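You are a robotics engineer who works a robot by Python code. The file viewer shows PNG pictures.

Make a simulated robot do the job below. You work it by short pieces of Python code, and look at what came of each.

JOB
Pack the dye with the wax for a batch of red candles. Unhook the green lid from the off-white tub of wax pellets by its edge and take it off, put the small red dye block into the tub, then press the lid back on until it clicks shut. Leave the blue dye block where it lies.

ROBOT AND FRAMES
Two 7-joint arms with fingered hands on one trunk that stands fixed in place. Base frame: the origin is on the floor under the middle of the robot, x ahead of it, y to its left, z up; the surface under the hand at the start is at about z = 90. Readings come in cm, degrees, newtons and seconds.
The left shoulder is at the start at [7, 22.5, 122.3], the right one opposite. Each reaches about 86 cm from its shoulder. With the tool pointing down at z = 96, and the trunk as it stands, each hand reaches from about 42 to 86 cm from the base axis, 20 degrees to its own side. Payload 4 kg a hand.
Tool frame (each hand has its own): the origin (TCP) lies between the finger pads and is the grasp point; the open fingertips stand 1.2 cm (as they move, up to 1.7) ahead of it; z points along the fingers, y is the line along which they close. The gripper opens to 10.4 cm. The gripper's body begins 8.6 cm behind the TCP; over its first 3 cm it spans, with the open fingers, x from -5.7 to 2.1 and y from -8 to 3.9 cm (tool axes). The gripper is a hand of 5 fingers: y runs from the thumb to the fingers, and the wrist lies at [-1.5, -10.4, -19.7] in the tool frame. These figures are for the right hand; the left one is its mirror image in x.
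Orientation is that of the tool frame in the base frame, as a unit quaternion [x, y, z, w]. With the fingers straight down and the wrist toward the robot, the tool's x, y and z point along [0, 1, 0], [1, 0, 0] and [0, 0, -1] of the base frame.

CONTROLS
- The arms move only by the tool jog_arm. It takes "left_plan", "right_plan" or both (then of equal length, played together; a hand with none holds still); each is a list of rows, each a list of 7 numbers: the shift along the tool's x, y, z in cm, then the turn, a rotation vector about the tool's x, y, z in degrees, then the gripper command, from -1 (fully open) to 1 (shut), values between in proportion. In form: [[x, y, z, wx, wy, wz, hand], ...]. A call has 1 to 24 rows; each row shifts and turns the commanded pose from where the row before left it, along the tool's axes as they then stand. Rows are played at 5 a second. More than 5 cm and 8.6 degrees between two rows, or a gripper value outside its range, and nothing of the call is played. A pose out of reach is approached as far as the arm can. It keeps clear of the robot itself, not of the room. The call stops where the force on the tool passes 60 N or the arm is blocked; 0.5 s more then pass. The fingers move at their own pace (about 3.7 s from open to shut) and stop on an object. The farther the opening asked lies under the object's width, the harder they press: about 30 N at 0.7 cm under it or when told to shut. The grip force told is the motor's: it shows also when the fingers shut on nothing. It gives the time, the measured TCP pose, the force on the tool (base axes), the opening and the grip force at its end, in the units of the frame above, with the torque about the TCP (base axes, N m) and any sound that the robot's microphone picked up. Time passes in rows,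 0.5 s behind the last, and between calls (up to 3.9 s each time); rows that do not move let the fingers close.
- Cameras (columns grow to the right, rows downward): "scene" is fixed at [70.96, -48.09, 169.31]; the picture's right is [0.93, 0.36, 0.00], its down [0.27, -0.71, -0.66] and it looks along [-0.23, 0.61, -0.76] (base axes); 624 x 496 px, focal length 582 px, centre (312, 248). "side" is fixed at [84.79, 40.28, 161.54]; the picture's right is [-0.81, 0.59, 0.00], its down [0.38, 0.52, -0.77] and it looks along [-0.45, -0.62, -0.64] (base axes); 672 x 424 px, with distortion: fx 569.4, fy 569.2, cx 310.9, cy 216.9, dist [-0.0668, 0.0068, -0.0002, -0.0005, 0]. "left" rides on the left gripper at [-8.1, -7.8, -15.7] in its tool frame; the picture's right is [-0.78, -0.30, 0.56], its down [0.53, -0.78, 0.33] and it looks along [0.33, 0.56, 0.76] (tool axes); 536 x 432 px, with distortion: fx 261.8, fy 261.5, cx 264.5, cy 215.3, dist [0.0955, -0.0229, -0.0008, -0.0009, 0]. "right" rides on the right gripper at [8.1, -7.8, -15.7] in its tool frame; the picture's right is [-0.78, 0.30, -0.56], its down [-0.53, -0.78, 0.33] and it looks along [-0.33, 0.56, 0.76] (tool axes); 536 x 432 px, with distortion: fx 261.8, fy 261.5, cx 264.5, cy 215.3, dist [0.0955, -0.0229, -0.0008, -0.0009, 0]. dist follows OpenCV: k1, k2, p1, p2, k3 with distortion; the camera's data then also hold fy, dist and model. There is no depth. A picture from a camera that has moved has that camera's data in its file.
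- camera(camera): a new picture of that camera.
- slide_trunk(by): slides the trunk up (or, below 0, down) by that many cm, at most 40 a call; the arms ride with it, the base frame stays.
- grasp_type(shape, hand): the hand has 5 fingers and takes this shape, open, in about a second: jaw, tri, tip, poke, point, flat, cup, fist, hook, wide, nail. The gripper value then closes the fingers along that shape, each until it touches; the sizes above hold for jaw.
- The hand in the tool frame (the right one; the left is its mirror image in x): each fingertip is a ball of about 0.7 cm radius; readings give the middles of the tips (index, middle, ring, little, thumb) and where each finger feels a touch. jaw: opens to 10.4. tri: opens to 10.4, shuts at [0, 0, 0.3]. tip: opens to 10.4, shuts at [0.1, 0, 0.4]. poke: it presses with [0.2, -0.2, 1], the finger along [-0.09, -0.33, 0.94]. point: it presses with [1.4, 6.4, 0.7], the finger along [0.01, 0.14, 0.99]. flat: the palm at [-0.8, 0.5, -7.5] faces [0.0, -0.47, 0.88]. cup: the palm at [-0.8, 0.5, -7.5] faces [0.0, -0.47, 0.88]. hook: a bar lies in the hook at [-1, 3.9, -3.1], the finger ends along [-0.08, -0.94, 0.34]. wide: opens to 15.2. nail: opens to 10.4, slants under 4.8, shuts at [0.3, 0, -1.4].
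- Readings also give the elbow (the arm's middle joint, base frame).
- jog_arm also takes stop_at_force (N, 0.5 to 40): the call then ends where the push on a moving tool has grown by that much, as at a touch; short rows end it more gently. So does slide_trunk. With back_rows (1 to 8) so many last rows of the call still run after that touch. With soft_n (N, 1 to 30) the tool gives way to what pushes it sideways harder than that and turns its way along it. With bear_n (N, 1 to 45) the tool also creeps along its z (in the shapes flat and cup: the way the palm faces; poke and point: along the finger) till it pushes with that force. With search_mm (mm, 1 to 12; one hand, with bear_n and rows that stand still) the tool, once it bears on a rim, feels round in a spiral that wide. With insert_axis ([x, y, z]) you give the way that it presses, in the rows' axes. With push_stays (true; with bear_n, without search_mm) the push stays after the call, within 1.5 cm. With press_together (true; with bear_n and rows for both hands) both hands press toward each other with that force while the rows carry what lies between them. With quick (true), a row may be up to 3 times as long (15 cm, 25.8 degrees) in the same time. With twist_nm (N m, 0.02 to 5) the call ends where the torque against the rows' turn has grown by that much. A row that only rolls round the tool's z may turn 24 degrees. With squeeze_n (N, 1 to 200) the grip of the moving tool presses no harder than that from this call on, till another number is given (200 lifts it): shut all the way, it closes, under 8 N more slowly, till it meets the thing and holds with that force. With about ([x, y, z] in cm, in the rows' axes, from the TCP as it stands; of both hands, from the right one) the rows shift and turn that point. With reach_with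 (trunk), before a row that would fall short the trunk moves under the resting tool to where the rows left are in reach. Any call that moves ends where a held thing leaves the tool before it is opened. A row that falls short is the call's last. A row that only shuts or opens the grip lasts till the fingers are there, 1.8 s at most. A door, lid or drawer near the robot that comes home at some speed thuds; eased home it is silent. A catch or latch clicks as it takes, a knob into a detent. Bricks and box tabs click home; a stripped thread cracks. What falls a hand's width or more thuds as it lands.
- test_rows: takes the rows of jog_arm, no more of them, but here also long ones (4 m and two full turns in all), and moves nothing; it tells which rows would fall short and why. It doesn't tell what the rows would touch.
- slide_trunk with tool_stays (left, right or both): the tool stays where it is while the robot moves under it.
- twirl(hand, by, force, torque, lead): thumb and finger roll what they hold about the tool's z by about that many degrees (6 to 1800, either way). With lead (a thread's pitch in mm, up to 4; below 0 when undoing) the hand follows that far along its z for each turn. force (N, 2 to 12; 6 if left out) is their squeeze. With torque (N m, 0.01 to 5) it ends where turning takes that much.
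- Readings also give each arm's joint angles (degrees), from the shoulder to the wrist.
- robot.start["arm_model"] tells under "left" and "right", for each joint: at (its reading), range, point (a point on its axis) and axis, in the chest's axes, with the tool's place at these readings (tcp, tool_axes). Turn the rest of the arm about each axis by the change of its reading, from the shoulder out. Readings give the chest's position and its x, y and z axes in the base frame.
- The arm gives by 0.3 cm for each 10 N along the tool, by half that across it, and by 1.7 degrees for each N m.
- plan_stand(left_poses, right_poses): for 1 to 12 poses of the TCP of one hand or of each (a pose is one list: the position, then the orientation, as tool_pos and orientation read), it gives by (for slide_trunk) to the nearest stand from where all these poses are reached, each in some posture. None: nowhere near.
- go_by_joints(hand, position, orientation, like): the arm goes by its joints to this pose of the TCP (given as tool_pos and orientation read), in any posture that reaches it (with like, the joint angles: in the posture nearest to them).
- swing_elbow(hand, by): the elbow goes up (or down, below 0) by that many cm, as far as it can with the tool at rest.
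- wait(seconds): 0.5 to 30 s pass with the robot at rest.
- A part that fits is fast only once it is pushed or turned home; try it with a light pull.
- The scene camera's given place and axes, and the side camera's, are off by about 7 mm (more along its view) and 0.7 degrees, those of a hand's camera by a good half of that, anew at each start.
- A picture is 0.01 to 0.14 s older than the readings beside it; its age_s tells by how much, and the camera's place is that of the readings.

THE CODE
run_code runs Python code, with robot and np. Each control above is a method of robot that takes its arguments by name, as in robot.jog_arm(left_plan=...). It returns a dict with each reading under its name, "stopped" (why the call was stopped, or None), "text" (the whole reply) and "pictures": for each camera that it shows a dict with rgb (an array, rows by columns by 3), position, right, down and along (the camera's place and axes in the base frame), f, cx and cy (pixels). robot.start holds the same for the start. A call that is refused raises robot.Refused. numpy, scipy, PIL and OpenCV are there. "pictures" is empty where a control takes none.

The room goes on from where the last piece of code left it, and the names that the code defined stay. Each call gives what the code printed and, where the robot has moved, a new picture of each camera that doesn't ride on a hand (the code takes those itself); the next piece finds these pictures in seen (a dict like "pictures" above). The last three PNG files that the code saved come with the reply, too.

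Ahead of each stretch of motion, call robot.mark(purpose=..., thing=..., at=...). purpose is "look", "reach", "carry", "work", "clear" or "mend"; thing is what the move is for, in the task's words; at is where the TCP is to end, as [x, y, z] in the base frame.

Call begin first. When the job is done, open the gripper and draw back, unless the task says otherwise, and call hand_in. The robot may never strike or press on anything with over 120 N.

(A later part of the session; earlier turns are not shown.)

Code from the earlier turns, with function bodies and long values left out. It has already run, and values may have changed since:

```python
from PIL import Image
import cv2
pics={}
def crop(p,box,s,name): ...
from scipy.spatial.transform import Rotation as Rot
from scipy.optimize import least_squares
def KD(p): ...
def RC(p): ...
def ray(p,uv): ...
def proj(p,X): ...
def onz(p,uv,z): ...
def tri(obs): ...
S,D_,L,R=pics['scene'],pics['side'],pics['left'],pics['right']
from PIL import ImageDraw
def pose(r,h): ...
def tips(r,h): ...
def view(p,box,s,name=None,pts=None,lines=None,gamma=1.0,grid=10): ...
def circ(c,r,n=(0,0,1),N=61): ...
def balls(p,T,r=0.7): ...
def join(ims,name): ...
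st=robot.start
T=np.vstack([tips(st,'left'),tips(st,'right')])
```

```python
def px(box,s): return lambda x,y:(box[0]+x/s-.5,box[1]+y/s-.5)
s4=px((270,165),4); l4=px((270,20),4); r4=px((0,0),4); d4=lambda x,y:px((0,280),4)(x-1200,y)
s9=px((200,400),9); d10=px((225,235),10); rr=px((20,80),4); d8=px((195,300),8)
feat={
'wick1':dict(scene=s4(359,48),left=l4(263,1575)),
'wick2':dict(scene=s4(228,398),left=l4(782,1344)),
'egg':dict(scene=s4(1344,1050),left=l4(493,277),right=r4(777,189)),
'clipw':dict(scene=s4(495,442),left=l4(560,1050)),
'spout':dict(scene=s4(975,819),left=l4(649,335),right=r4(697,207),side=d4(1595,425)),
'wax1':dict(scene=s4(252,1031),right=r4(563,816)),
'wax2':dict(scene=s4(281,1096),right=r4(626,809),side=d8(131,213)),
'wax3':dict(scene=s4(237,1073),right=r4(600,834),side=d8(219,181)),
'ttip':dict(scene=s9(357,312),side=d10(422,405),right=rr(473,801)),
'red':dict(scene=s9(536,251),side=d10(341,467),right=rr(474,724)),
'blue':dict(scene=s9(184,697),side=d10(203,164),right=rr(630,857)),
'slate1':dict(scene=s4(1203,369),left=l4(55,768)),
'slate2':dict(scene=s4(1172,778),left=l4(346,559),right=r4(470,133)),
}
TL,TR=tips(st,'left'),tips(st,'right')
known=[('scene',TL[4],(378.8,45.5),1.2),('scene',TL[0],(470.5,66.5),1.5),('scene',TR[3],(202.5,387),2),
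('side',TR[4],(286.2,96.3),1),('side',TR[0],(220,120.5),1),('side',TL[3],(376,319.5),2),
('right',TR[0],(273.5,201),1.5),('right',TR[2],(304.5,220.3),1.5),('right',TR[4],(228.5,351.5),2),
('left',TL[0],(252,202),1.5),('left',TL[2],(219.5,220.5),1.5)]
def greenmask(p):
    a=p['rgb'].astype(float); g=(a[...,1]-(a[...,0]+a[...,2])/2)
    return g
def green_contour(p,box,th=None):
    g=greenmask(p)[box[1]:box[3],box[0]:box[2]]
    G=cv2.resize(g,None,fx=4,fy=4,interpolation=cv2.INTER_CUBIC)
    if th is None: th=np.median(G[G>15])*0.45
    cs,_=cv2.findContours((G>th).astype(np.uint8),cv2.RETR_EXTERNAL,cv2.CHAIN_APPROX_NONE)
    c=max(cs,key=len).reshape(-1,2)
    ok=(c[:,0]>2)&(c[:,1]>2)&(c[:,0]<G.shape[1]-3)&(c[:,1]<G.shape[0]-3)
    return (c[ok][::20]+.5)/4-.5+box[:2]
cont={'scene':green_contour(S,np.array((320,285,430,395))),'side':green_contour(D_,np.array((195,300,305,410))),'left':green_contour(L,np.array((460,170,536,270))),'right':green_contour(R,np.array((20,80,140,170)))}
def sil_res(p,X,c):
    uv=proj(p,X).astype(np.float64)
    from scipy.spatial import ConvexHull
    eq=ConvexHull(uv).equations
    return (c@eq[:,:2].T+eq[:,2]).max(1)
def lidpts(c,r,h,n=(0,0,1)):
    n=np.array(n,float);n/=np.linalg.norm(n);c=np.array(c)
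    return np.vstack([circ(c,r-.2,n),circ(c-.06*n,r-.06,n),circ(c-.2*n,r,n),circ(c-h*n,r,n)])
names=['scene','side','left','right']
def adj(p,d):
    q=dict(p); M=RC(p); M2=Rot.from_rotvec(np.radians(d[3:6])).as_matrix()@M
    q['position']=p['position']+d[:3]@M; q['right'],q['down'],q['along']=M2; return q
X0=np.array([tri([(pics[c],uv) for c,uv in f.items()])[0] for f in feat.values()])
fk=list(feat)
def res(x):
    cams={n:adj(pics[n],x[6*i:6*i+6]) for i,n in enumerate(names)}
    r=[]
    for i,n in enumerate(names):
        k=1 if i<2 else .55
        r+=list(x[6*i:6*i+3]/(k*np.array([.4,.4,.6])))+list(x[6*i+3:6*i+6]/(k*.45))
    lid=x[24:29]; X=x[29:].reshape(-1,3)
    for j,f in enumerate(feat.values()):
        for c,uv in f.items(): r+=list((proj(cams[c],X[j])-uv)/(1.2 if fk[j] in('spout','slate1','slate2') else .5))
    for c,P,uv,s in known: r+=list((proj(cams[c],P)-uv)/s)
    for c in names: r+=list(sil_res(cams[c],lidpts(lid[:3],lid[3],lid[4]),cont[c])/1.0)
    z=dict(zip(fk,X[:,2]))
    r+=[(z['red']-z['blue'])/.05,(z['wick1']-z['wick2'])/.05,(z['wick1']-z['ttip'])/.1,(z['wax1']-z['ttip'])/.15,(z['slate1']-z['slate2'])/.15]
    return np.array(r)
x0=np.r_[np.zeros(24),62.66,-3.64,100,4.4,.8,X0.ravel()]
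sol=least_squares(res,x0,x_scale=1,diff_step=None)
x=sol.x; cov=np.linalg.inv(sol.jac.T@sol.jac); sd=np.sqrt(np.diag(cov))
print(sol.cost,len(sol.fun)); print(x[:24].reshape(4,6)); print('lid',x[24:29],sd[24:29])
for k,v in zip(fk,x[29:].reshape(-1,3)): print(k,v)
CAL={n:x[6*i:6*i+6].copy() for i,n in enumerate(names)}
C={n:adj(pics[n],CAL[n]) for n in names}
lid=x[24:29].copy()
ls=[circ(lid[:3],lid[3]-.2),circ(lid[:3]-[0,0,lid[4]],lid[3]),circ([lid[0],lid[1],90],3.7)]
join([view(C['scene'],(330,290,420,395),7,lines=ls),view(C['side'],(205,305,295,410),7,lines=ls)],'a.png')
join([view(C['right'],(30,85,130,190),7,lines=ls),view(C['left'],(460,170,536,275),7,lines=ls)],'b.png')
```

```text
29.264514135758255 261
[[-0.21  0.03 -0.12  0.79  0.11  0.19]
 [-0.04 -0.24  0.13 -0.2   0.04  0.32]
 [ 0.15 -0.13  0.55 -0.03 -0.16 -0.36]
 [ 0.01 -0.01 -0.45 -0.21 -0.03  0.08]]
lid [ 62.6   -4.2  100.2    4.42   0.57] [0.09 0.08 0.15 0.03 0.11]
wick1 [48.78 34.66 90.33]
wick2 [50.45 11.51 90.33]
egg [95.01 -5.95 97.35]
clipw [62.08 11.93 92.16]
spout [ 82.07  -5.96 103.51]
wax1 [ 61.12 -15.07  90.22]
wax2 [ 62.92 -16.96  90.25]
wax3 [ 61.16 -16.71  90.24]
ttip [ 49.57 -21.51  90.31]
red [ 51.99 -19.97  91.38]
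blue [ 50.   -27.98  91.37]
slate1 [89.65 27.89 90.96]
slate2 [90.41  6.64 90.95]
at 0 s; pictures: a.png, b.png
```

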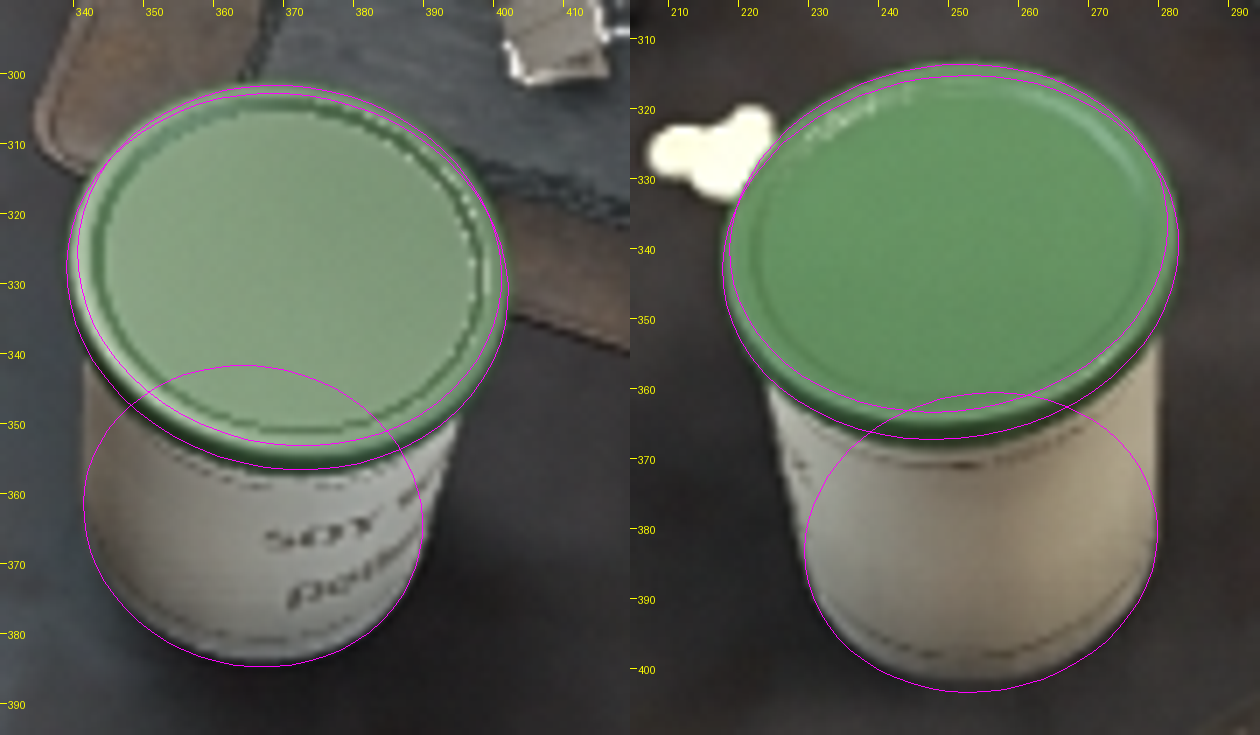

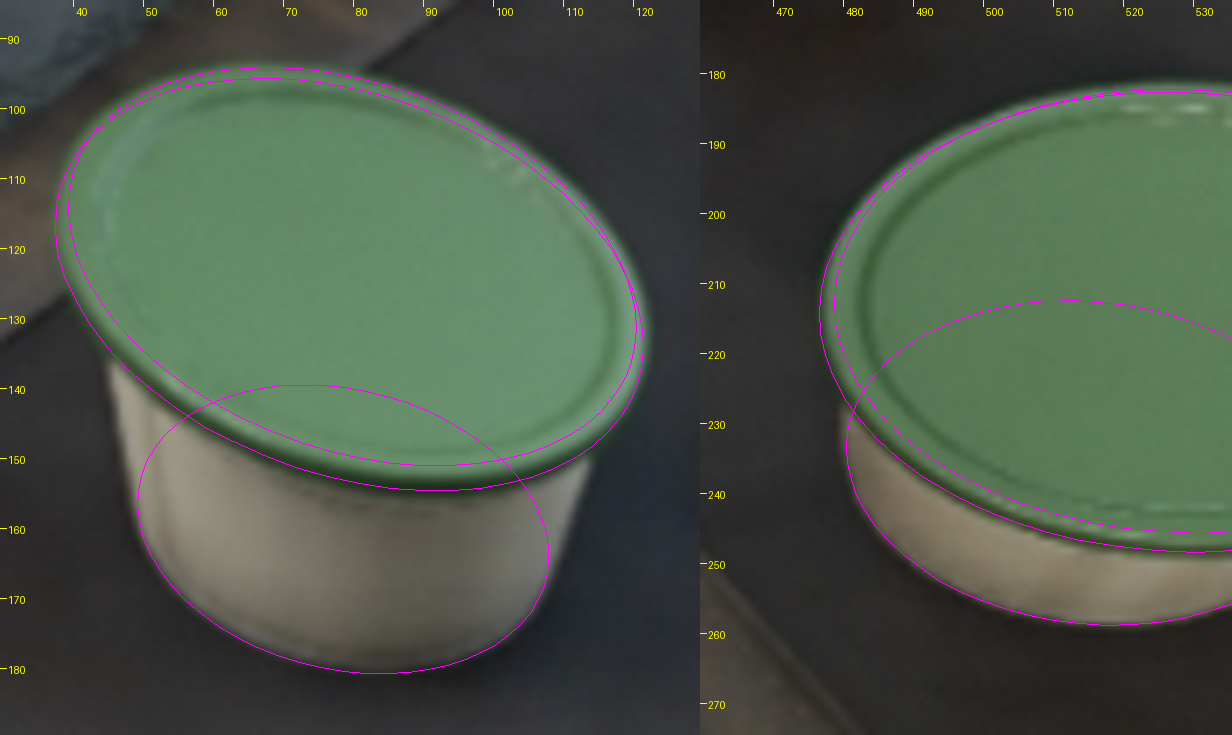

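```python
Sc,Dc=C['scene'],C['side']
rc=onz(Sc,[s9(517,155),s9(628,203),s9(560,347),s9(443,297)],91.38); print(rc, np.linalg.norm(np.diff(np.vstack([rc,rc[:1]]),axis=0),axis=1))
rc=onz(Dc,[d10(348,398),d10(433,487),d10(335,535),d10(250,450)],91.38); print(rc)
print('dial',tri([(Sc,s4(90,630)),(Dc,(326.5,336))]))
print('pitcher rim',onz(Sc,[s4(750,960),s4(1102,1020),s4(950,1155),s4(830,838)],103.5))
print('trivet',onz(C['right'],[(174,222),(210,185),(256,232),(222,269)],91.2))
# top-down map
xs=np.arange(100,38,-.1); ys=np.arange(40,-65,-.1)
XX,YY=np.meshgrid(xs,ys,indexing='ij')
ims=[]
for p in (Sc,Dc):
    uv=proj(p,np.c_[XX.ravel(),YY.ravel(),np.full(XX.size,90.2)]).reshape(*XX.shape,2).astype(np.float32)
    a=cv2.remap(p['rgb'],uv[...,0],uv[...,1],cv2.INTER_LINEAR); im=Image.fromarray((255*(a/255)**.7).astype(np.uint8)); d=ImageDraw.Draw(im)
    for X in range(40,100,10): d.line([0,(100-X)*10,1050,(100-X)*10],fill=(90,90,0)); d.text((2,(100-X)*10),str(X),fill='yellow')
    for Y in range(-60,40,10): d.line([(40-Y)*10,0,(40-Y)*10,620],fill=(90,90,0)); d.text(((40-Y)*10,2),str(Y),fill='yellow')
    ims.append(np.array(im))
Image.fromarray(np.vstack(ims)).save('a.png')
```

```text
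[[ 51.07 -18.66  91.38]
 [ 53.01 -18.75  91.38]
 [ 52.97 -21.23  91.38]
 [ 50.97 -21.16  91.38]] [1.94 2.48 2.   2.5 ]
[[ 51.02 -21.41  91.38]
 [ 50.97 -18.76  91.38]
 [ 52.91 -18.78  91.38]
 [ 53.05 -21.32  91.38]]
dial (array([50.15, -3.11, 92.69]), [array([0.7, 0.5]), array([ 0.7, -0.5])])
pitcher rim [[ 76.02 -13.12 103.5 ]
 [ 86.16 -11.23 103.5 ]
 [ 82.6  -16.94 103.5 ]
 [ 77.49  -8.18 103.5 ]]
trivet [[ 60.8  -21.39  91.2 ]
 [ 72.11 -23.58  91.2 ]
 [ 68.6  -37.26  91.2 ]
 [ 57.46 -33.45  91.2 ]]
at 0 s; pictures: a.png
```

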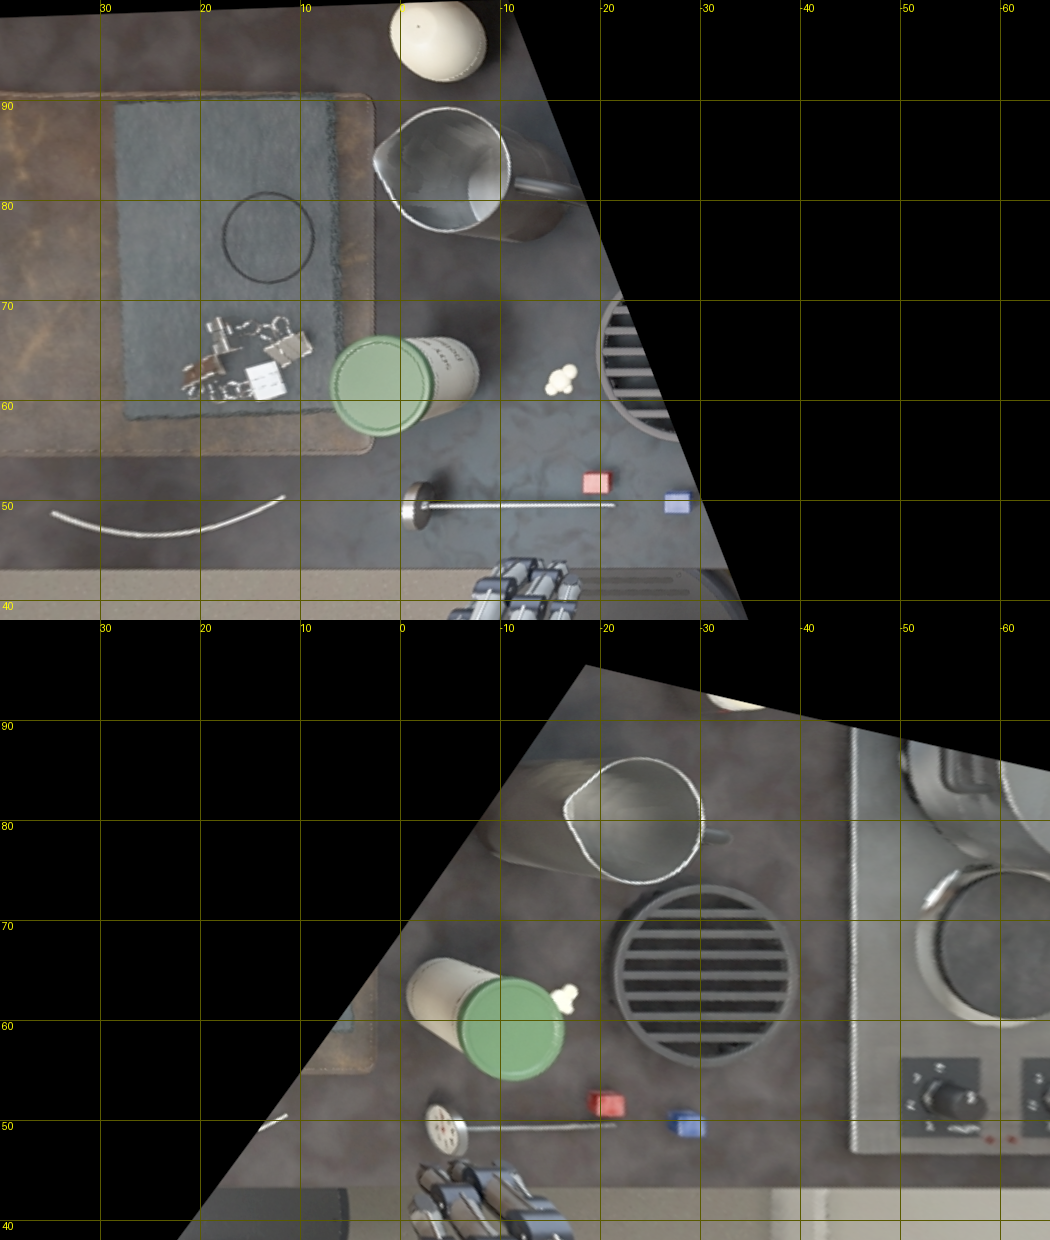

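```python
from scipy.spatial.transform import Slerp
from scipy.interpolate import CubicSpline, PchipInterpolator
def down(az):
    a=np.radians(az); y=np.array([np.cos(a),np.sin(a),0]); z=np.array([0,0,-1.]); return np.c_[np.cross(y,z),y,z]
def sideR(az,pitch):
    a,p=np.radians([az,pitch]); z=np.array([np.cos(a)*np.cos(p),np.sin(a)*np.cos(p),-np.sin(p)]); y=np.array([np.sin(a),-np.cos(a),0]); return np.c_[np.cross(y,z),y,z]
def rows_from(P0,M0,poses,g):
    rows=[];P,M=np.array(P0,float),M0
    g=np.broadcast_to(g,(len(poses),))
    for (Q,N),gi in zip(poses,g):
        rows.append([float(v) for v in np.r_[M.T@(Q-P),np.degrees(Rot.from_matrix(M.T@N).as_rotvec()),gi]]);P,M=Q,N
    return rows
def ease(n,k=.7):
    t=np.arange(1,n+1)/n; return k*(3*t*t-2*t**3)+(1-k)*t
def bez(ctrl,M0,M1,n,r0=0,r1=1.,k=.7):
    out=[];sl=Slerp([0,1],Rot.from_matrix([M0,M1]))
    for s in ease(n,k):
        c=np.array(ctrl,float)
        while len(c)>1:c=(1-s)*c[:-1]+s*c[1:]
        out.append((c[0],sl(np.clip((s-r0)/(r1-r0),0,1)).as_matrix()))
    return out
def chk(rows):
    a=np.array(rows);return len(a),np.linalg.norm(a[:,:3],axis=1).max().round(2),np.linalg.norm(a[:,3:6],axis=1).max().round(2)
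def show(r,hs=('left','right')):
    print('t',r.get('time_s'),'stopped',r['stopped'])
    for k,v in r.items():
        if k in('text','pictures','stopped','time_s','chest axes','trunk travel left (down, up)'):continue
        if k.startswith(('left','right')) and not k.startswith(tuple(hs)):continue
        print(' ',k,v)
def cam(n):
    return adj(robot.camera(camera=n)['pictures'][n],CAL[n])
TUB=np.array([62.6,-4.2])
MR=sideR(78,20); ML=down(-32)
hz=np.array([np.cos(np.radians(78)),np.sin(np.radians(78)),0])
GR=np.r_[TUB,95.4]+0.5*hz
preR=GR-7.5*hz+[0,0,1.8]
GL=np.r_[TUB,99.9]-0.5*ML[:,0]
preL=GL+[0,0,6]
PR0,MR0=pose(st,'right');PL0,ML0=pose(st,'left')
pr=bez([PR0,[55,-24,110],preR-7*hz+[0,0,2.5],preR],MR0,MR,16,0,.92)
pl=bez([PL0,[61,8,124],preL+[0,0,8],preL],ML0,ML,16,0,.92)
rR=rows_from(PR0,MR0,pr,-1);rL=rows_from(PL0,ML0,pl,-1)
print(chk(rR),chk(rL))
print(robot.test_rows(left_plan=rL,right_plan=rR)['text'])
rR2=rows_from(PR0,MR0,pr+bez([preR,GR],MR,MR,3),-1);rL2=rows_from(PL0,ML0,pl+bez([preL,GL],ML,ML,3),-1)
print(robot.test_rows(left_plan=rL2+[[0,0,-.5,8,0,0,-1],[0,0,-.5,8,0,0,-1]],right_plan=rR2+[[0]*6+[-1]]*2))
print(robot.test_rows(left_plan=rL2+[[0,0,-.5,-8,0,0,-1],[0,0,-.5,-8,0,0,-1]],right_plan=rR2+[[0]*6+[-1]]*2))
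print('Rcam',GR+MR@[8.1,-7.8,-15.7],'Lcam',GL+ML@[-8.1,-7.8,-15.7],'Rwrist',GR+MR@[-1.5,-10.4,-19.7],'Lwrist',GL+ML@[1.5,-10.4,-19.7])
print(GR+np.array(st['right_fingertips'])@MR.T); print(GL+np.array(st['left_fingertips'])@ML.T)
```

```text
(16, np.float64(2.89), np.float64(6.47)) (16, np.float64(3.13), np.float64(2.92))
every row is in reach
left fingertips at the last pose, as now bent (base frame): [[66.9, -8.2, 105.7], [67.9, -6.8, 105.6], [68.9, -5.4, 106.0], [69.4, -4.0, 107.9], [57.3, -1.5, 105.8]]
right fingertips at the last pose, as now bent (base frame): [[66.9, -11.8, 97.7], [66.9, -12.3, 96.1], [66.7, -13.2, 94.6], [66.1, -15.4, 93.8], [55.4, -9.6, 97.2]]
{'stopped': None, 'text': 'every row is in reach\nleft fingertips at the last pose, as now bent (base frame): [[66.7, -8.1, 99.1], [67.7, -6.7, 98.9], [68.7, -5.4, 99.3], [69.7, -4.2, 101.2], [57.5, -1.6, 102.4]]\nright fingertips at the last pose, as now bent (base frame): [[68.5, -4.4, 95.9], [68.5, -4.9, 94.3], [68.3, -5.8, 92.8], [67.6, -8.1, 92.0], [57.0, -2.3, 95.4]]', 'every row is in reach': '', 'left fingertips at the last pose, as now bent (base frame)': [[66.7, -8.1, 99.1], [67.7, -6.7, 98.9], [68.7, -5.4, 99.3], [69.7, -4.2, 101.2], [57.5, -1.6, 102.4]], 'right fingertips at the last pose, as now bent (base frame)': [[68.5, -4.4, 95.9], [68.5, -4.9, 94.3], [68.3, -5.8, 92.8], [67.6, -8.1, 92.0], [57.0, -2.3, 95.4]], 'pictures': {}}
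{'stopped': None, 'text': 'every row is in reach\nleft fingertips at the last pose, as now bent (base frame): [[66.7, -8.1, 102.3], [67.7, -6.7, 102.2], [68.6, -5.3, 102.6], [68.7, -3.6, 104.4], [57.5, -1.6, 99.1]]\nright fingertips at the last pose, as now bent (base frame): [[68.5, -4.4, 95.9], [68.5, -4.9, 94.3], [68.3, -5.8, 92.8], [67.6, -8.1, 92.0], [57.0, -2.3, 95.4]]', 'every row is in reach': '', 'left fingertips at the last pose, as now bent (base frame)': [[66.7, -8.1, 102.3], [67.7, -6.7, 102.2], [68.6, -5.3, 102.6], [68.7, -3.6, 104.4], [57.5, -1.6, 99.1]], 'right fingertips at the last pose, as now bent (base frame)': [[68.5, -4.4, 95.9], [68.5, -4.9, 94.3], [68.3, -5.8, 92.8], [67.6, -8.1, 92.0], [57.0, -2.3, 95.4]], 'pictures': {}}
Rcam [ 52.58 -13.81 108.38] Lcam [ 51.43  -7.36 115.6 ] Rwrist [ 48.58 -20.16 100.73] Lwrist [ 54.31   2.16 119.6 ]
[[68.51 -4.49 95.91]
 [68.47 -4.92 94.24]
 [68.29 -5.91 92.81]
 [67.58 -8.1  91.93]
 [56.99 -2.33 95.3 ]]
[[ 66.89  -8.22  99.58]
 [ 67.98  -6.82  99.44]
 [ 68.94  -5.45  99.91]
 [ 69.37  -4.02 101.82]
 [ 57.31  -1.55  99.67]]
at 0 s; pictures: scene, side
```

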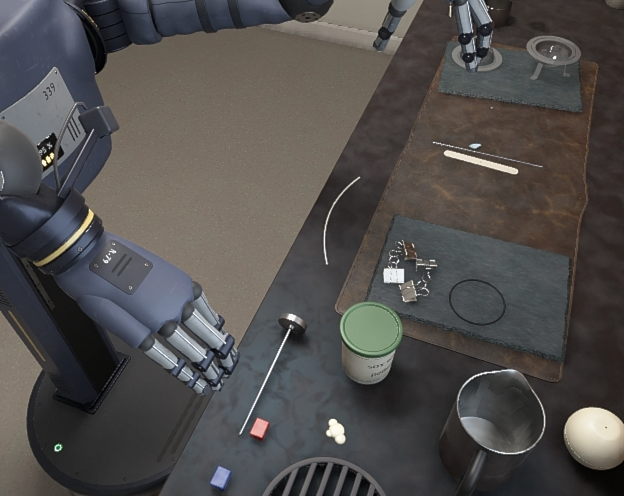

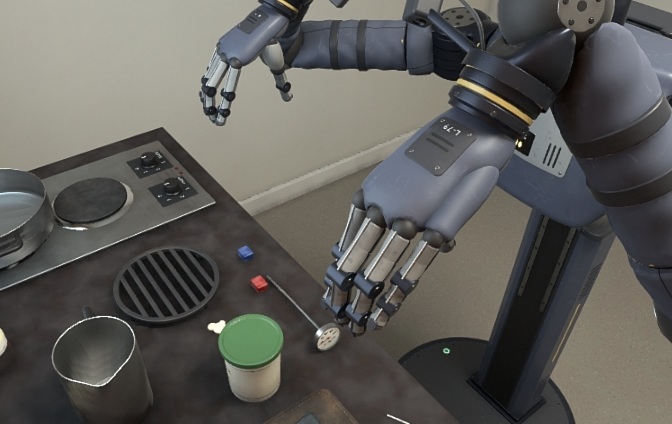

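```python
AZ=82
MR=sideR(AZ,20); ML=down(-35)
hz=np.array([np.cos(np.radians(AZ)),np.sin(np.radians(AZ)),0])
GR=np.r_[TUB,95.4]+0.5*hz
preR=GR-6.5*hz+[0,0,1.6]
GL=np.r_[TUB,99.9]-0.5*ML[:,0]
preL=GL+[0,0,6]
pr=bez([PR0,[55,-24,110],preR-7*hz+[0,0,2.5],preR],MR0,MR,16,0,.92)
pl=bez([PL0,[61,8,124],preL+[0,0,8],preL],ML0,ML,16,0,.92)
rR=rows_from(PR0,MR0,pr,-1);rL=rows_from(PL0,ML0,pl,-1)
t=robot.test_rows(left_plan=rL,right_plan=rR)['text'];print(t)
assert t.startswith('every')
robot.mark(purpose='reach',thing='off-white tub of wax pellets and its green lid',at=[float(v) for v in GR])
r=robot.jog_arm(left_plan=rL,right_plan=rR);show(r)
print(preL,preR)
Lc,Rc=cam('left'),cam('right')
view(Lc,(0,0,536,432),2,'a.png',lines=ls,grid=50,gamma=.7);view(Rc,(0,0,536,432),2,'b.png',lines=ls,grid=50,gamma=.7)
```

```text
every row is in reach
left fingertips at the last pose, as now bent (base frame): [[66.7, -8.4, 105.7], [67.7, -7.1, 105.6], [68.8, -5.8, 106.0], [69.4, -4.4, 107.9], [57.4, -1.3, 105.8]]
right fingertips at the last pose, as now bent (base frame): [[67.6, -10.5, 97.5], [67.6, -11.0, 95.8], [67.5, -11.9, 94.4], [66.9, -14.2, 93.6], [55.9, -9.2, 96.9]]
t 3.7 stopped None
  left_tool_pos [62.17, -4.56, 106.0]
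  left_orientation [0.887, 0.461, -0.002, -0.003]
  left_force [-0.1, -0.2, 0.5]
  left_torque [-0.04, 0.03, 0.02]
  left_width 10.36
  left_gripper_force 0.0
  left_shape jaw
  left_fingertips [[-0.63, 5.77, 0.32], [1.13, 5.95, 0.46], [2.8, 6.04, -0.01], [4.24, 5.65, -1.92], [-0.05, -5.89, 0.23]]
  left_joint angles [76.6, 11.7, -63.2, 79.7, 55.9, -77.2, 25.5]
  left_elbow [39.01, 27.39, 115.52]
  right_tool_pos [61.81, -10.08, 97.04]
  right_orientation [0.616, 0.538, 0.433, -0.378]
  right_force [-0.4, -0.3, 0.0]
  right_torque [-0.03, 0.02, 0.01]
  right_width 10.38
  right_gripper_force 0.0
  right_shape jaw
  right_fingertips [[0.63, 5.84, 0.24], [-1.08, 5.89, 0.41], [-2.77, 5.92, -0.04], [-4.38, 5.68, -1.9], [-0.04, -5.88, 0.19]]
  right_joint angles [26.8, 35.3, -30.9, 94.0, 74.7, -30.1, 45.4]
  right_elbow [20.85, -40.33, 98.46]
  left joints allow a turn about the tool's z of [80.0, -100.0]
  right joints allow a turn about the tool's z of [160.0, 0.0]
  chest position [-0.01, 0.01, 122.22]
[ 62.31  -4.61 105.9 ] [ 61.76 -10.14  97.  ]
at 4 s; pictures: scene, side, a.png, b.png
```

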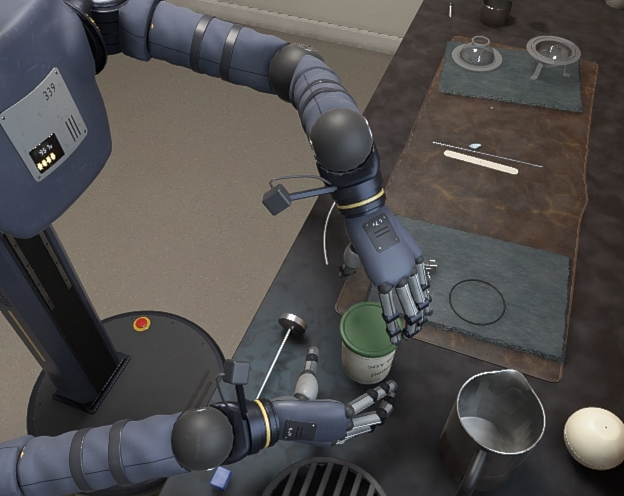

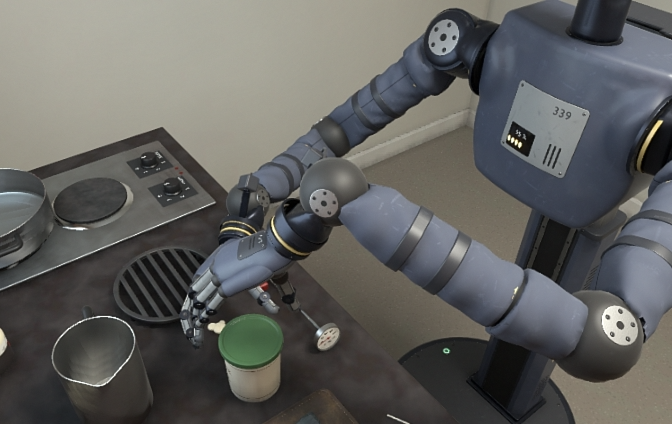

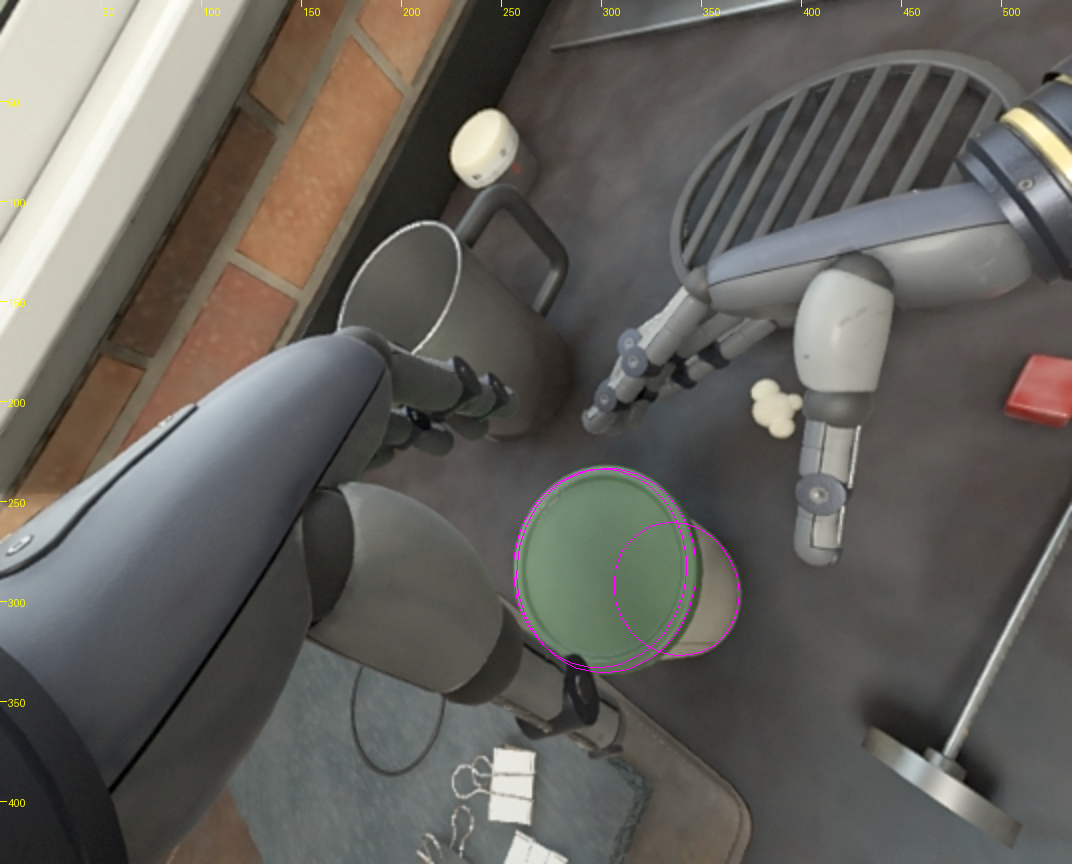

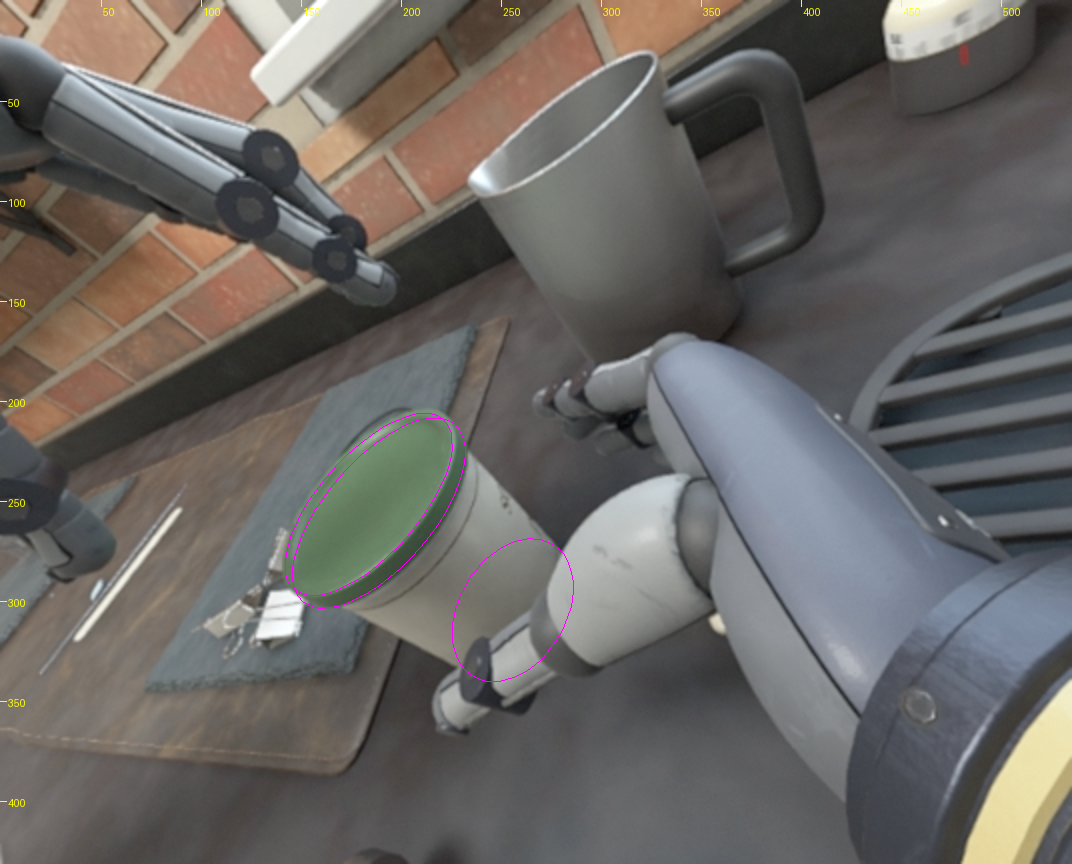

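```python
L1,R1=Lc,Rc
cl=green_contour(L1,np.array((250,222,360,345)),6); cl=cl[~((cl[:,1]>322)&(cl[:,0]>275)&(cl[:,0]<300))]
cr=green_contour(R1,np.array((135,195,242,312)),6)
f=lambda x:np.r_[sil_res(L1,lidpts(x[:3],x[3],x[4]),cl),sil_res(R1,lidpts(x[:3],x[3],x[4]),cr)]
s=least_squares(f,lid,loss='soft_l1');print(s.x,np.std(s.fun))
lid1=s.x
ls=[circ(lid1[:3],lid1[3]-.2),circ(lid1[:3]-[0,0,lid1[4]],lid1[3]),circ([lid1[0],lid1[1],90.2],3.7),circ([lid1[0],lid1[1],97.5],3.95)]
join([view(L1,(245,220,380,350),6,lines=ls,gamma=.7),view(R1,(130,195,290,345),6,lines=ls,gamma=.7)],'a.png')
```

```text
[ 62.44  -4.32 100.45   4.5    0.82] 1.4198611934658198
at 4 s; pictures: a.png
```

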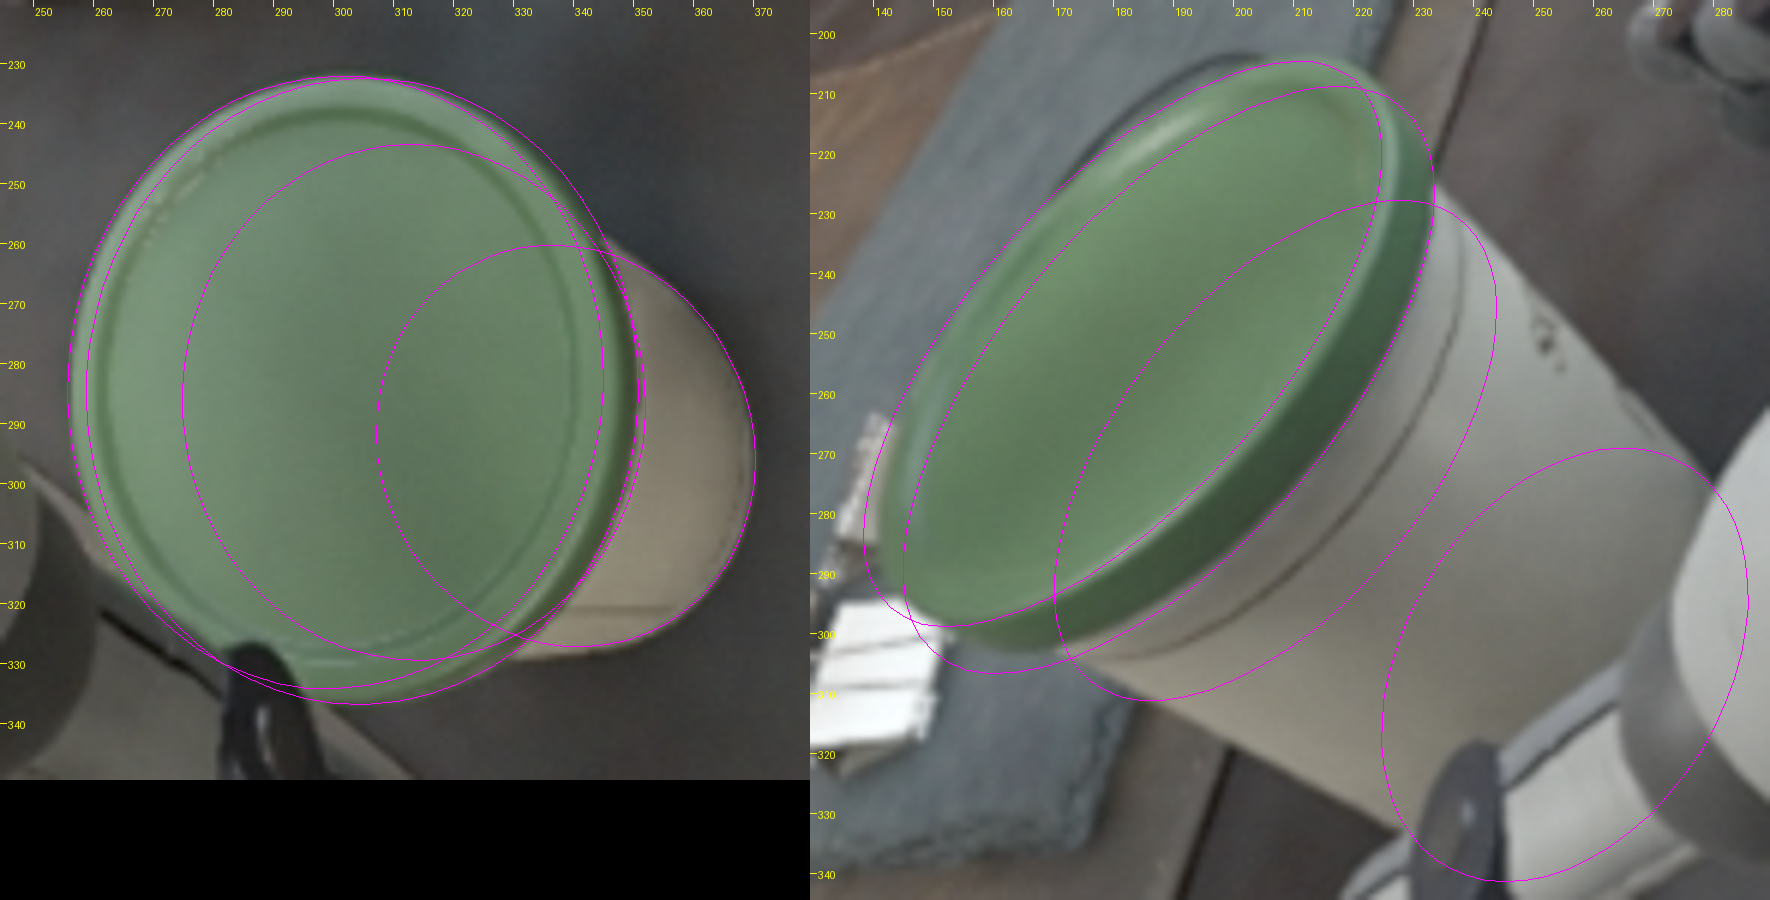

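```python
r1=r
raw=dict(pics); raw['L1']=robot.camera(camera='left')['pictures']['left']; raw['R1']=robot.camera(camera='right')['pictures']['right']
h2=px((0,0),2)
feat['wax1']['L1']=h2(783,426);feat['wax2']['L1']=h2(766,392);feat['wax3']['L1']=h2(793,402)
feat['spout']['R1']=h2(472,181);feat['slate2']['R1']=h2(472,326)
feat['clipw']['L1']=h2(512,785)
TL1,TR1=tips(r1,'left'),tips(r1,'right')
known2=known+[('L1',TR1[0],h2(596,420),1),('L1',TR1[4],h2(817,544),1.2),('R1',TL1[0],h2(371,283),1.2),('R1',TL1[4],h2(82,545),2)]
cont['L1']=cl[::2];cont['R1']=cr[::2]
X0=x[29:].reshape(-1,3) if len(x)==29+3*len(fk) else X0
def res2(x):
    cams={n:adj(pics[n],x[6*i:6*i+6]) for i,n in enumerate(names)}
    e=x[-24:].reshape(4,6)
    cams['left']=adj(cams['left'],e[0]);cams['right']=adj(cams['right'],e[1])
    cams['L1']=adj(adj(raw['L1'],x[12:18]),e[2]);cams['R1']=adj(adj(raw['R1'],x[18:24]),e[3])
    r=list((e/[.07,.07,.07,.15,.15,.15]).ravel())
    for i,n in enumerate(names):
        k=1 if i<2 else .55
        r+=list(x[6*i:6*i+3]/(k*np.array([.4,.4,.6])))+list(x[6*i+3:6*i+6]/(k*.45))
    lid=x[24:29]; X=x[29:-24].reshape(-1,3)
    for j,f in enumerate(feat.values()):
        for c,uv in f.items(): r+=list((proj(cams[c],X[j])-uv)/(1.5 if fk[j] in('spout','slate1','slate2','clipw') else .5))
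    for c,P,uv,s in known2: r+=list((proj(cams[c],P)-uv)/s)
    for c in cont: r+=list((sil_res(cams[c],lidpts(lid[:3],lid[3],lid[4]),cont[c])-(.3 if c in('L1','R1') else -.2))/1.0)
    z=dict(zip(fk,X[:,2]))
    r+=[(z['red']-z['blue'])/.05,(z['wick1']-z['wick2'])/.05,(z['wick1']-z['ttip'])/.1,(z['wax1']-z['ttip'])/.15,(z['slate1']-z['slate2'])/.15]
    res2.cams=cams
    return np.array(r)
sol2=least_squares(res2,np.r_[x,np.zeros(24)]);x2=sol2.x;res2(x2)
print(sol2.cost,len(sol2.fun));print(x2[:24].reshape(4,6));print(x2[-24:].reshape(4,6));print('lid',x2[24:29])
for k,v in zip(fk,x2[29:-24].reshape(-1,3)): print(k,v)
CAL={n:x2[6*i:6*i+6].copy() for i,n in enumerate(names)}
lid=x2[24:29].copy()
ls=[circ(lid[:3],lid[3]-.2),circ(lid[:3]-[0,0,lid[4]],lid[3]),circ([lid[0],lid[1],90.2],3.7),circ([lid[0],lid[1],98],3.95)]
cs=res2.cams
join([view(cs['L1'],(245,200,430,350),5,lines=ls+balls(cs['L1'],TR1),gamma=.7),view(cs['R1'],(130,120,290,345),5,lines=ls+balls(cs['R1'],TL1),gamma=.7)],'a.png')
```

```text
182.8965290120287 360
[[-0.3  -0.07 -0.16  0.94  0.04  0.19]
 [-0.06 -0.34 -0.4  -0.08  0.01  0.44]
 [-0.04 -0.18  0.88  0.24 -0.39 -0.19]
 [ 0.04  0.14 -0.35 -0.15 -0.07  0.1 ]]
[[ 0.03  0.01  0.02 -0.14 -0.09 -0.16]
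 [-0.01 -0.04 -0.04 -0.1   0.1   0.03]
 [-0.03 -0.02  0.02  0.23 -0.05  0.09]
 [ 0.02  0.05  0.02  0.05 -0.13  0.01]]
lid [ 62.62  -4.19 100.08   4.44   0.87]
wick1 [48.83 34.69 90.05]
wick2 [50.48 11.52 90.05]
egg [95.17 -5.92 97.06]
clipw [63.72  9.78 93.22]
spout [ 82.18  -5.86 103.2 ]
wax1 [ 61.15 -15.15  90.02]
wax2 [ 62.96 -16.95  89.87]
wax3 [ 61.25 -16.72  89.97]
ttip [ 49.56 -21.56  90.05]
red [ 51.98 -20.01  91.11]
blue [ 50.   -28.05  91.1 ]
slate1 [89.8  27.96 90.61]
slate2 [90.51  6.78 90.6 ]
at 4 s; pictures: a.png
```

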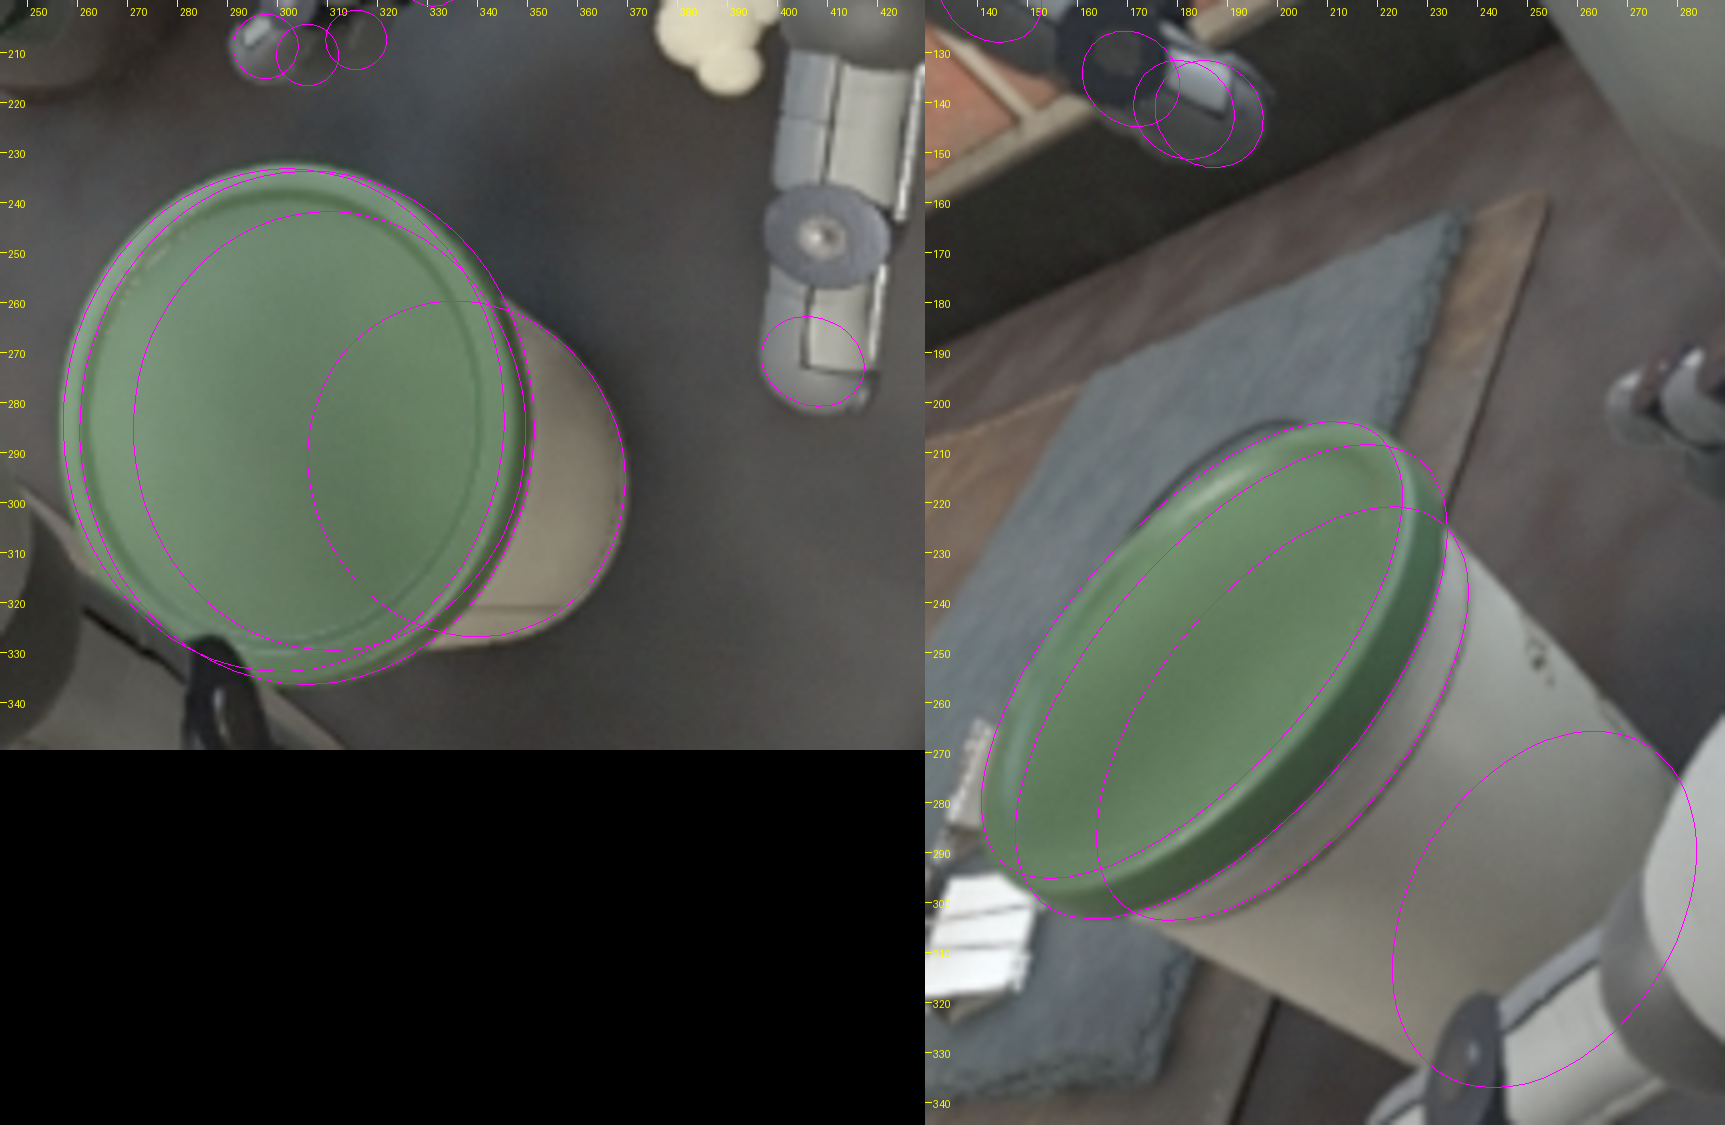

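```python
del feat['clipw']['L1']
sol2=least_squares(res2,x2);x2=sol2.x;res2(x2)
print(sol2.cost,len(sol2.fun));print(x2[:24].reshape(4,6));print('lid',x2[24:29])
FX=dict(zip(fk,x2[29:-24].reshape(-1,3)));print(FX['red'],FX['ttip'],FX['wax1'],FX['wick1'])
CAL={n:x2[6*i:6*i+6].copy() for i,n in enumerate(names)}
lid=x2[24:29].copy()
assert np.linalg.norm(lid[:3]-[62.6,-4.2,100.1])<.3
TUB=lid[:2].copy()
GR=np.r_[TUB,95.3]+0.5*hz
GL=np.r_[TUB,lid[2]-.3]-0.5*ML[:,0]
def gw(w): return 1-2*w/10.4
pr=bez([preR,GR-2.5*hz+[0,0,.2],GR],MR,MR,7)
pl=bez([preL,GL],ML,ML,7)
rR=rows_from(preR,MR,pr,[-1,-1,-1,-1,gw(10),gw(9.6),gw(9.2)]);rL=rows_from(preL,ML,pl,-1)
t=robot.test_rows(left_plan=rL,right_plan=rR)['text'];print(t)
assert t.startswith('every')
robot.mark(purpose='reach',thing='off-white tub of wax pellets and its green lid',at=[float(v) for v in GR])
r=robot.jog_arm(left_plan=rL,right_plan=rR);show(r);print(GL,GR)
if r['stopped'] is None and np.linalg.norm(r['right_force'])<3 and np.linalg.norm(r['left_force'])<3:
    r=robot.jog_arm(right_plan=[[0]*6+[gw(6.5)]]*2,squeeze_n=22);show(r)
Lc,Rc=cam('left'),cam('right')
ls=[circ(lid[:3],lid[3]-.2),circ(lid[:3]-[0,0,lid[4]],lid[3]),circ([lid[0],lid[1],90.1],3.7)]
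view(Lc,(0,0,536,432),2,'a.png',lines=ls,grid=50,gamma=.7);view(Rc,(0,0,536,432),2,'b.png',lines=ls,grid=50,gamma=.7)
```

```text
57.729156302994916 358
[[-0.22  0.06 -0.11  0.84  0.12  0.19]
 [-0.06 -0.28 -0.25 -0.15  0.02  0.43]
 [-0.03 -0.08  0.91  0.04 -0.43 -0.28]
 [ 0.03  0.14 -0.32 -0.17 -0.05  0.1 ]]
lid [ 62.6   -4.21 100.14   4.43   0.88]
[ 51.97 -20.01  91.2 ] [ 49.56 -21.55  90.15] [ 61.11 -15.15  90.12] [48.79 34.61 90.17]
every row is in reach
left fingertips at the last pose, as now bent (base frame): [[66.7, -8.5, 99.6], [67.7, -7.1, 99.5], [68.8, -5.8, 99.9], [69.4, -4.4, 101.8], [57.4, -1.3, 99.7]]
right fingertips at the last pose, as now bent (base frame): [[68.4, -4.0, 95.8], [68.5, -4.5, 94.1], [68.3, -5.5, 92.7], [67.8, -7.7, 91.9], [56.8, -2.7, 95.2]]
t 5.6 stopped None
  left_tool_pos [62.23, -4.59, 99.72]
  left_orientation [0.887, 0.461, -0.002, -0.003]
  left_force [0.1, -0.2, -0.8]
  left_torque [-0.04, 0.01, 0.02]
  left_width 10.36
  left_gripper_force 0.0
  left_shape jaw
  left_fingertips [[-0.63, 5.77, 0.32], [1.13, 5.95, 0.46], [2.8, 6.04, -0.01], [4.24, 5.65, -1.92], [-0.05, -5.89, 0.23]]
  left_joint angles [70.7, 12.2, -65.5, 79.5, 51.6, -71.9, 25.5]
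  left_elbow [37.88, 27.64, 112.25]
  right_tool_pos [62.68, -3.66, 95.25]
  right_orientation [0.617, 0.539, 0.433, -0.378]
  right_force [0.6, 0.5, -0.6]
  right_torque [0.01, 0.0, -0.01]
  right_width 9.13
  right_gripper_force 0.0
  right_shape jaw
  right_fingertips [[0.65, 4.91, 0.48], [-1.06, 5.16, 0.41], [-2.63, 5.42, -0.02], [-4.39, 5.28, -1.7], [0.0, -4.78, 0.55]]
  right_joint angles [28.3, 26.1, -33.9, 90.5, 62.0, -29.3, 51.6]
  right_elbow [22.94, -36.17, 96.46]
  left joints allow a turn about the tool's z of [80.0, -100.0]
  right joints allow a turn about the tool's z of [150.0, -10.0]
  chest position [-0.02, -0.01, 122.22]
[62.31 -4.62 99.84] [62.67 -3.72 95.3 ]
t 6.8 stopped None
  left_tool_pos [62.24, -4.57, 99.73]
  left_orientation [0.887, 0.461, -0.002, -0.003]
  left_force [-0.2, -0.6, 0.5]
  left_mean force [0.12, -0.18, 0.11]
  left_torque [0.0, -0.02, -0.02]
  left_width 10.36
  left_gripper_force 0.2
  left_shape jaw
  left_fingertips [[-0.63, 5.77, 0.32], [1.13, 5.95, 0.46], [2.8, 6.04, -0.01], [4.24, 5.65, -1.92], [-0.05, -5.89, 0.23]]
  left_joint angles [70.7, 12.2, -65.5, 79.5, 51.6, -71.9, 25.5]
  left_elbow [37.88, 27.64, 112.25]
  right_tool_pos [62.7, -3.68, 95.27]
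  right_orientation [0.616, 0.539, 0.433, -0.377]
  right_force [0.5, 0.0, 0.5]
  right_mean force [0.01, 0.08, 0.15]
  right_torque [-0.01, -0.02, -0.01]
  right_width 7.01
  right_gripper_force 21.7
  right_shape jaw
  right_fingertips [[0.53, 4.18, 0.38], [-1.09, 4.33, 0.42], [-2.84, 4.35, -0.01], [-4.29, 3.86, -1.25], [0.11, -4.27, 0.3]]
  right_touch [[0.63, 3.76, 0.38], [-1.12, 3.79, 0.3], [-2.7, 3.74, 0.02], None, [0.04, -3.75, -0.24]]
  right_joint angles [28.3, 26.1, -33.9, 90.6, 62.1, -29.3, 51.5]
  right_elbow [22.94, -36.17, 96.46]
  right joints allow a turn about the tool's z of [150.0, -10.0]
  chest position [0.0, -0.01, 122.22]
at 7 s; pictures: scene, side, a.png, b.png
```

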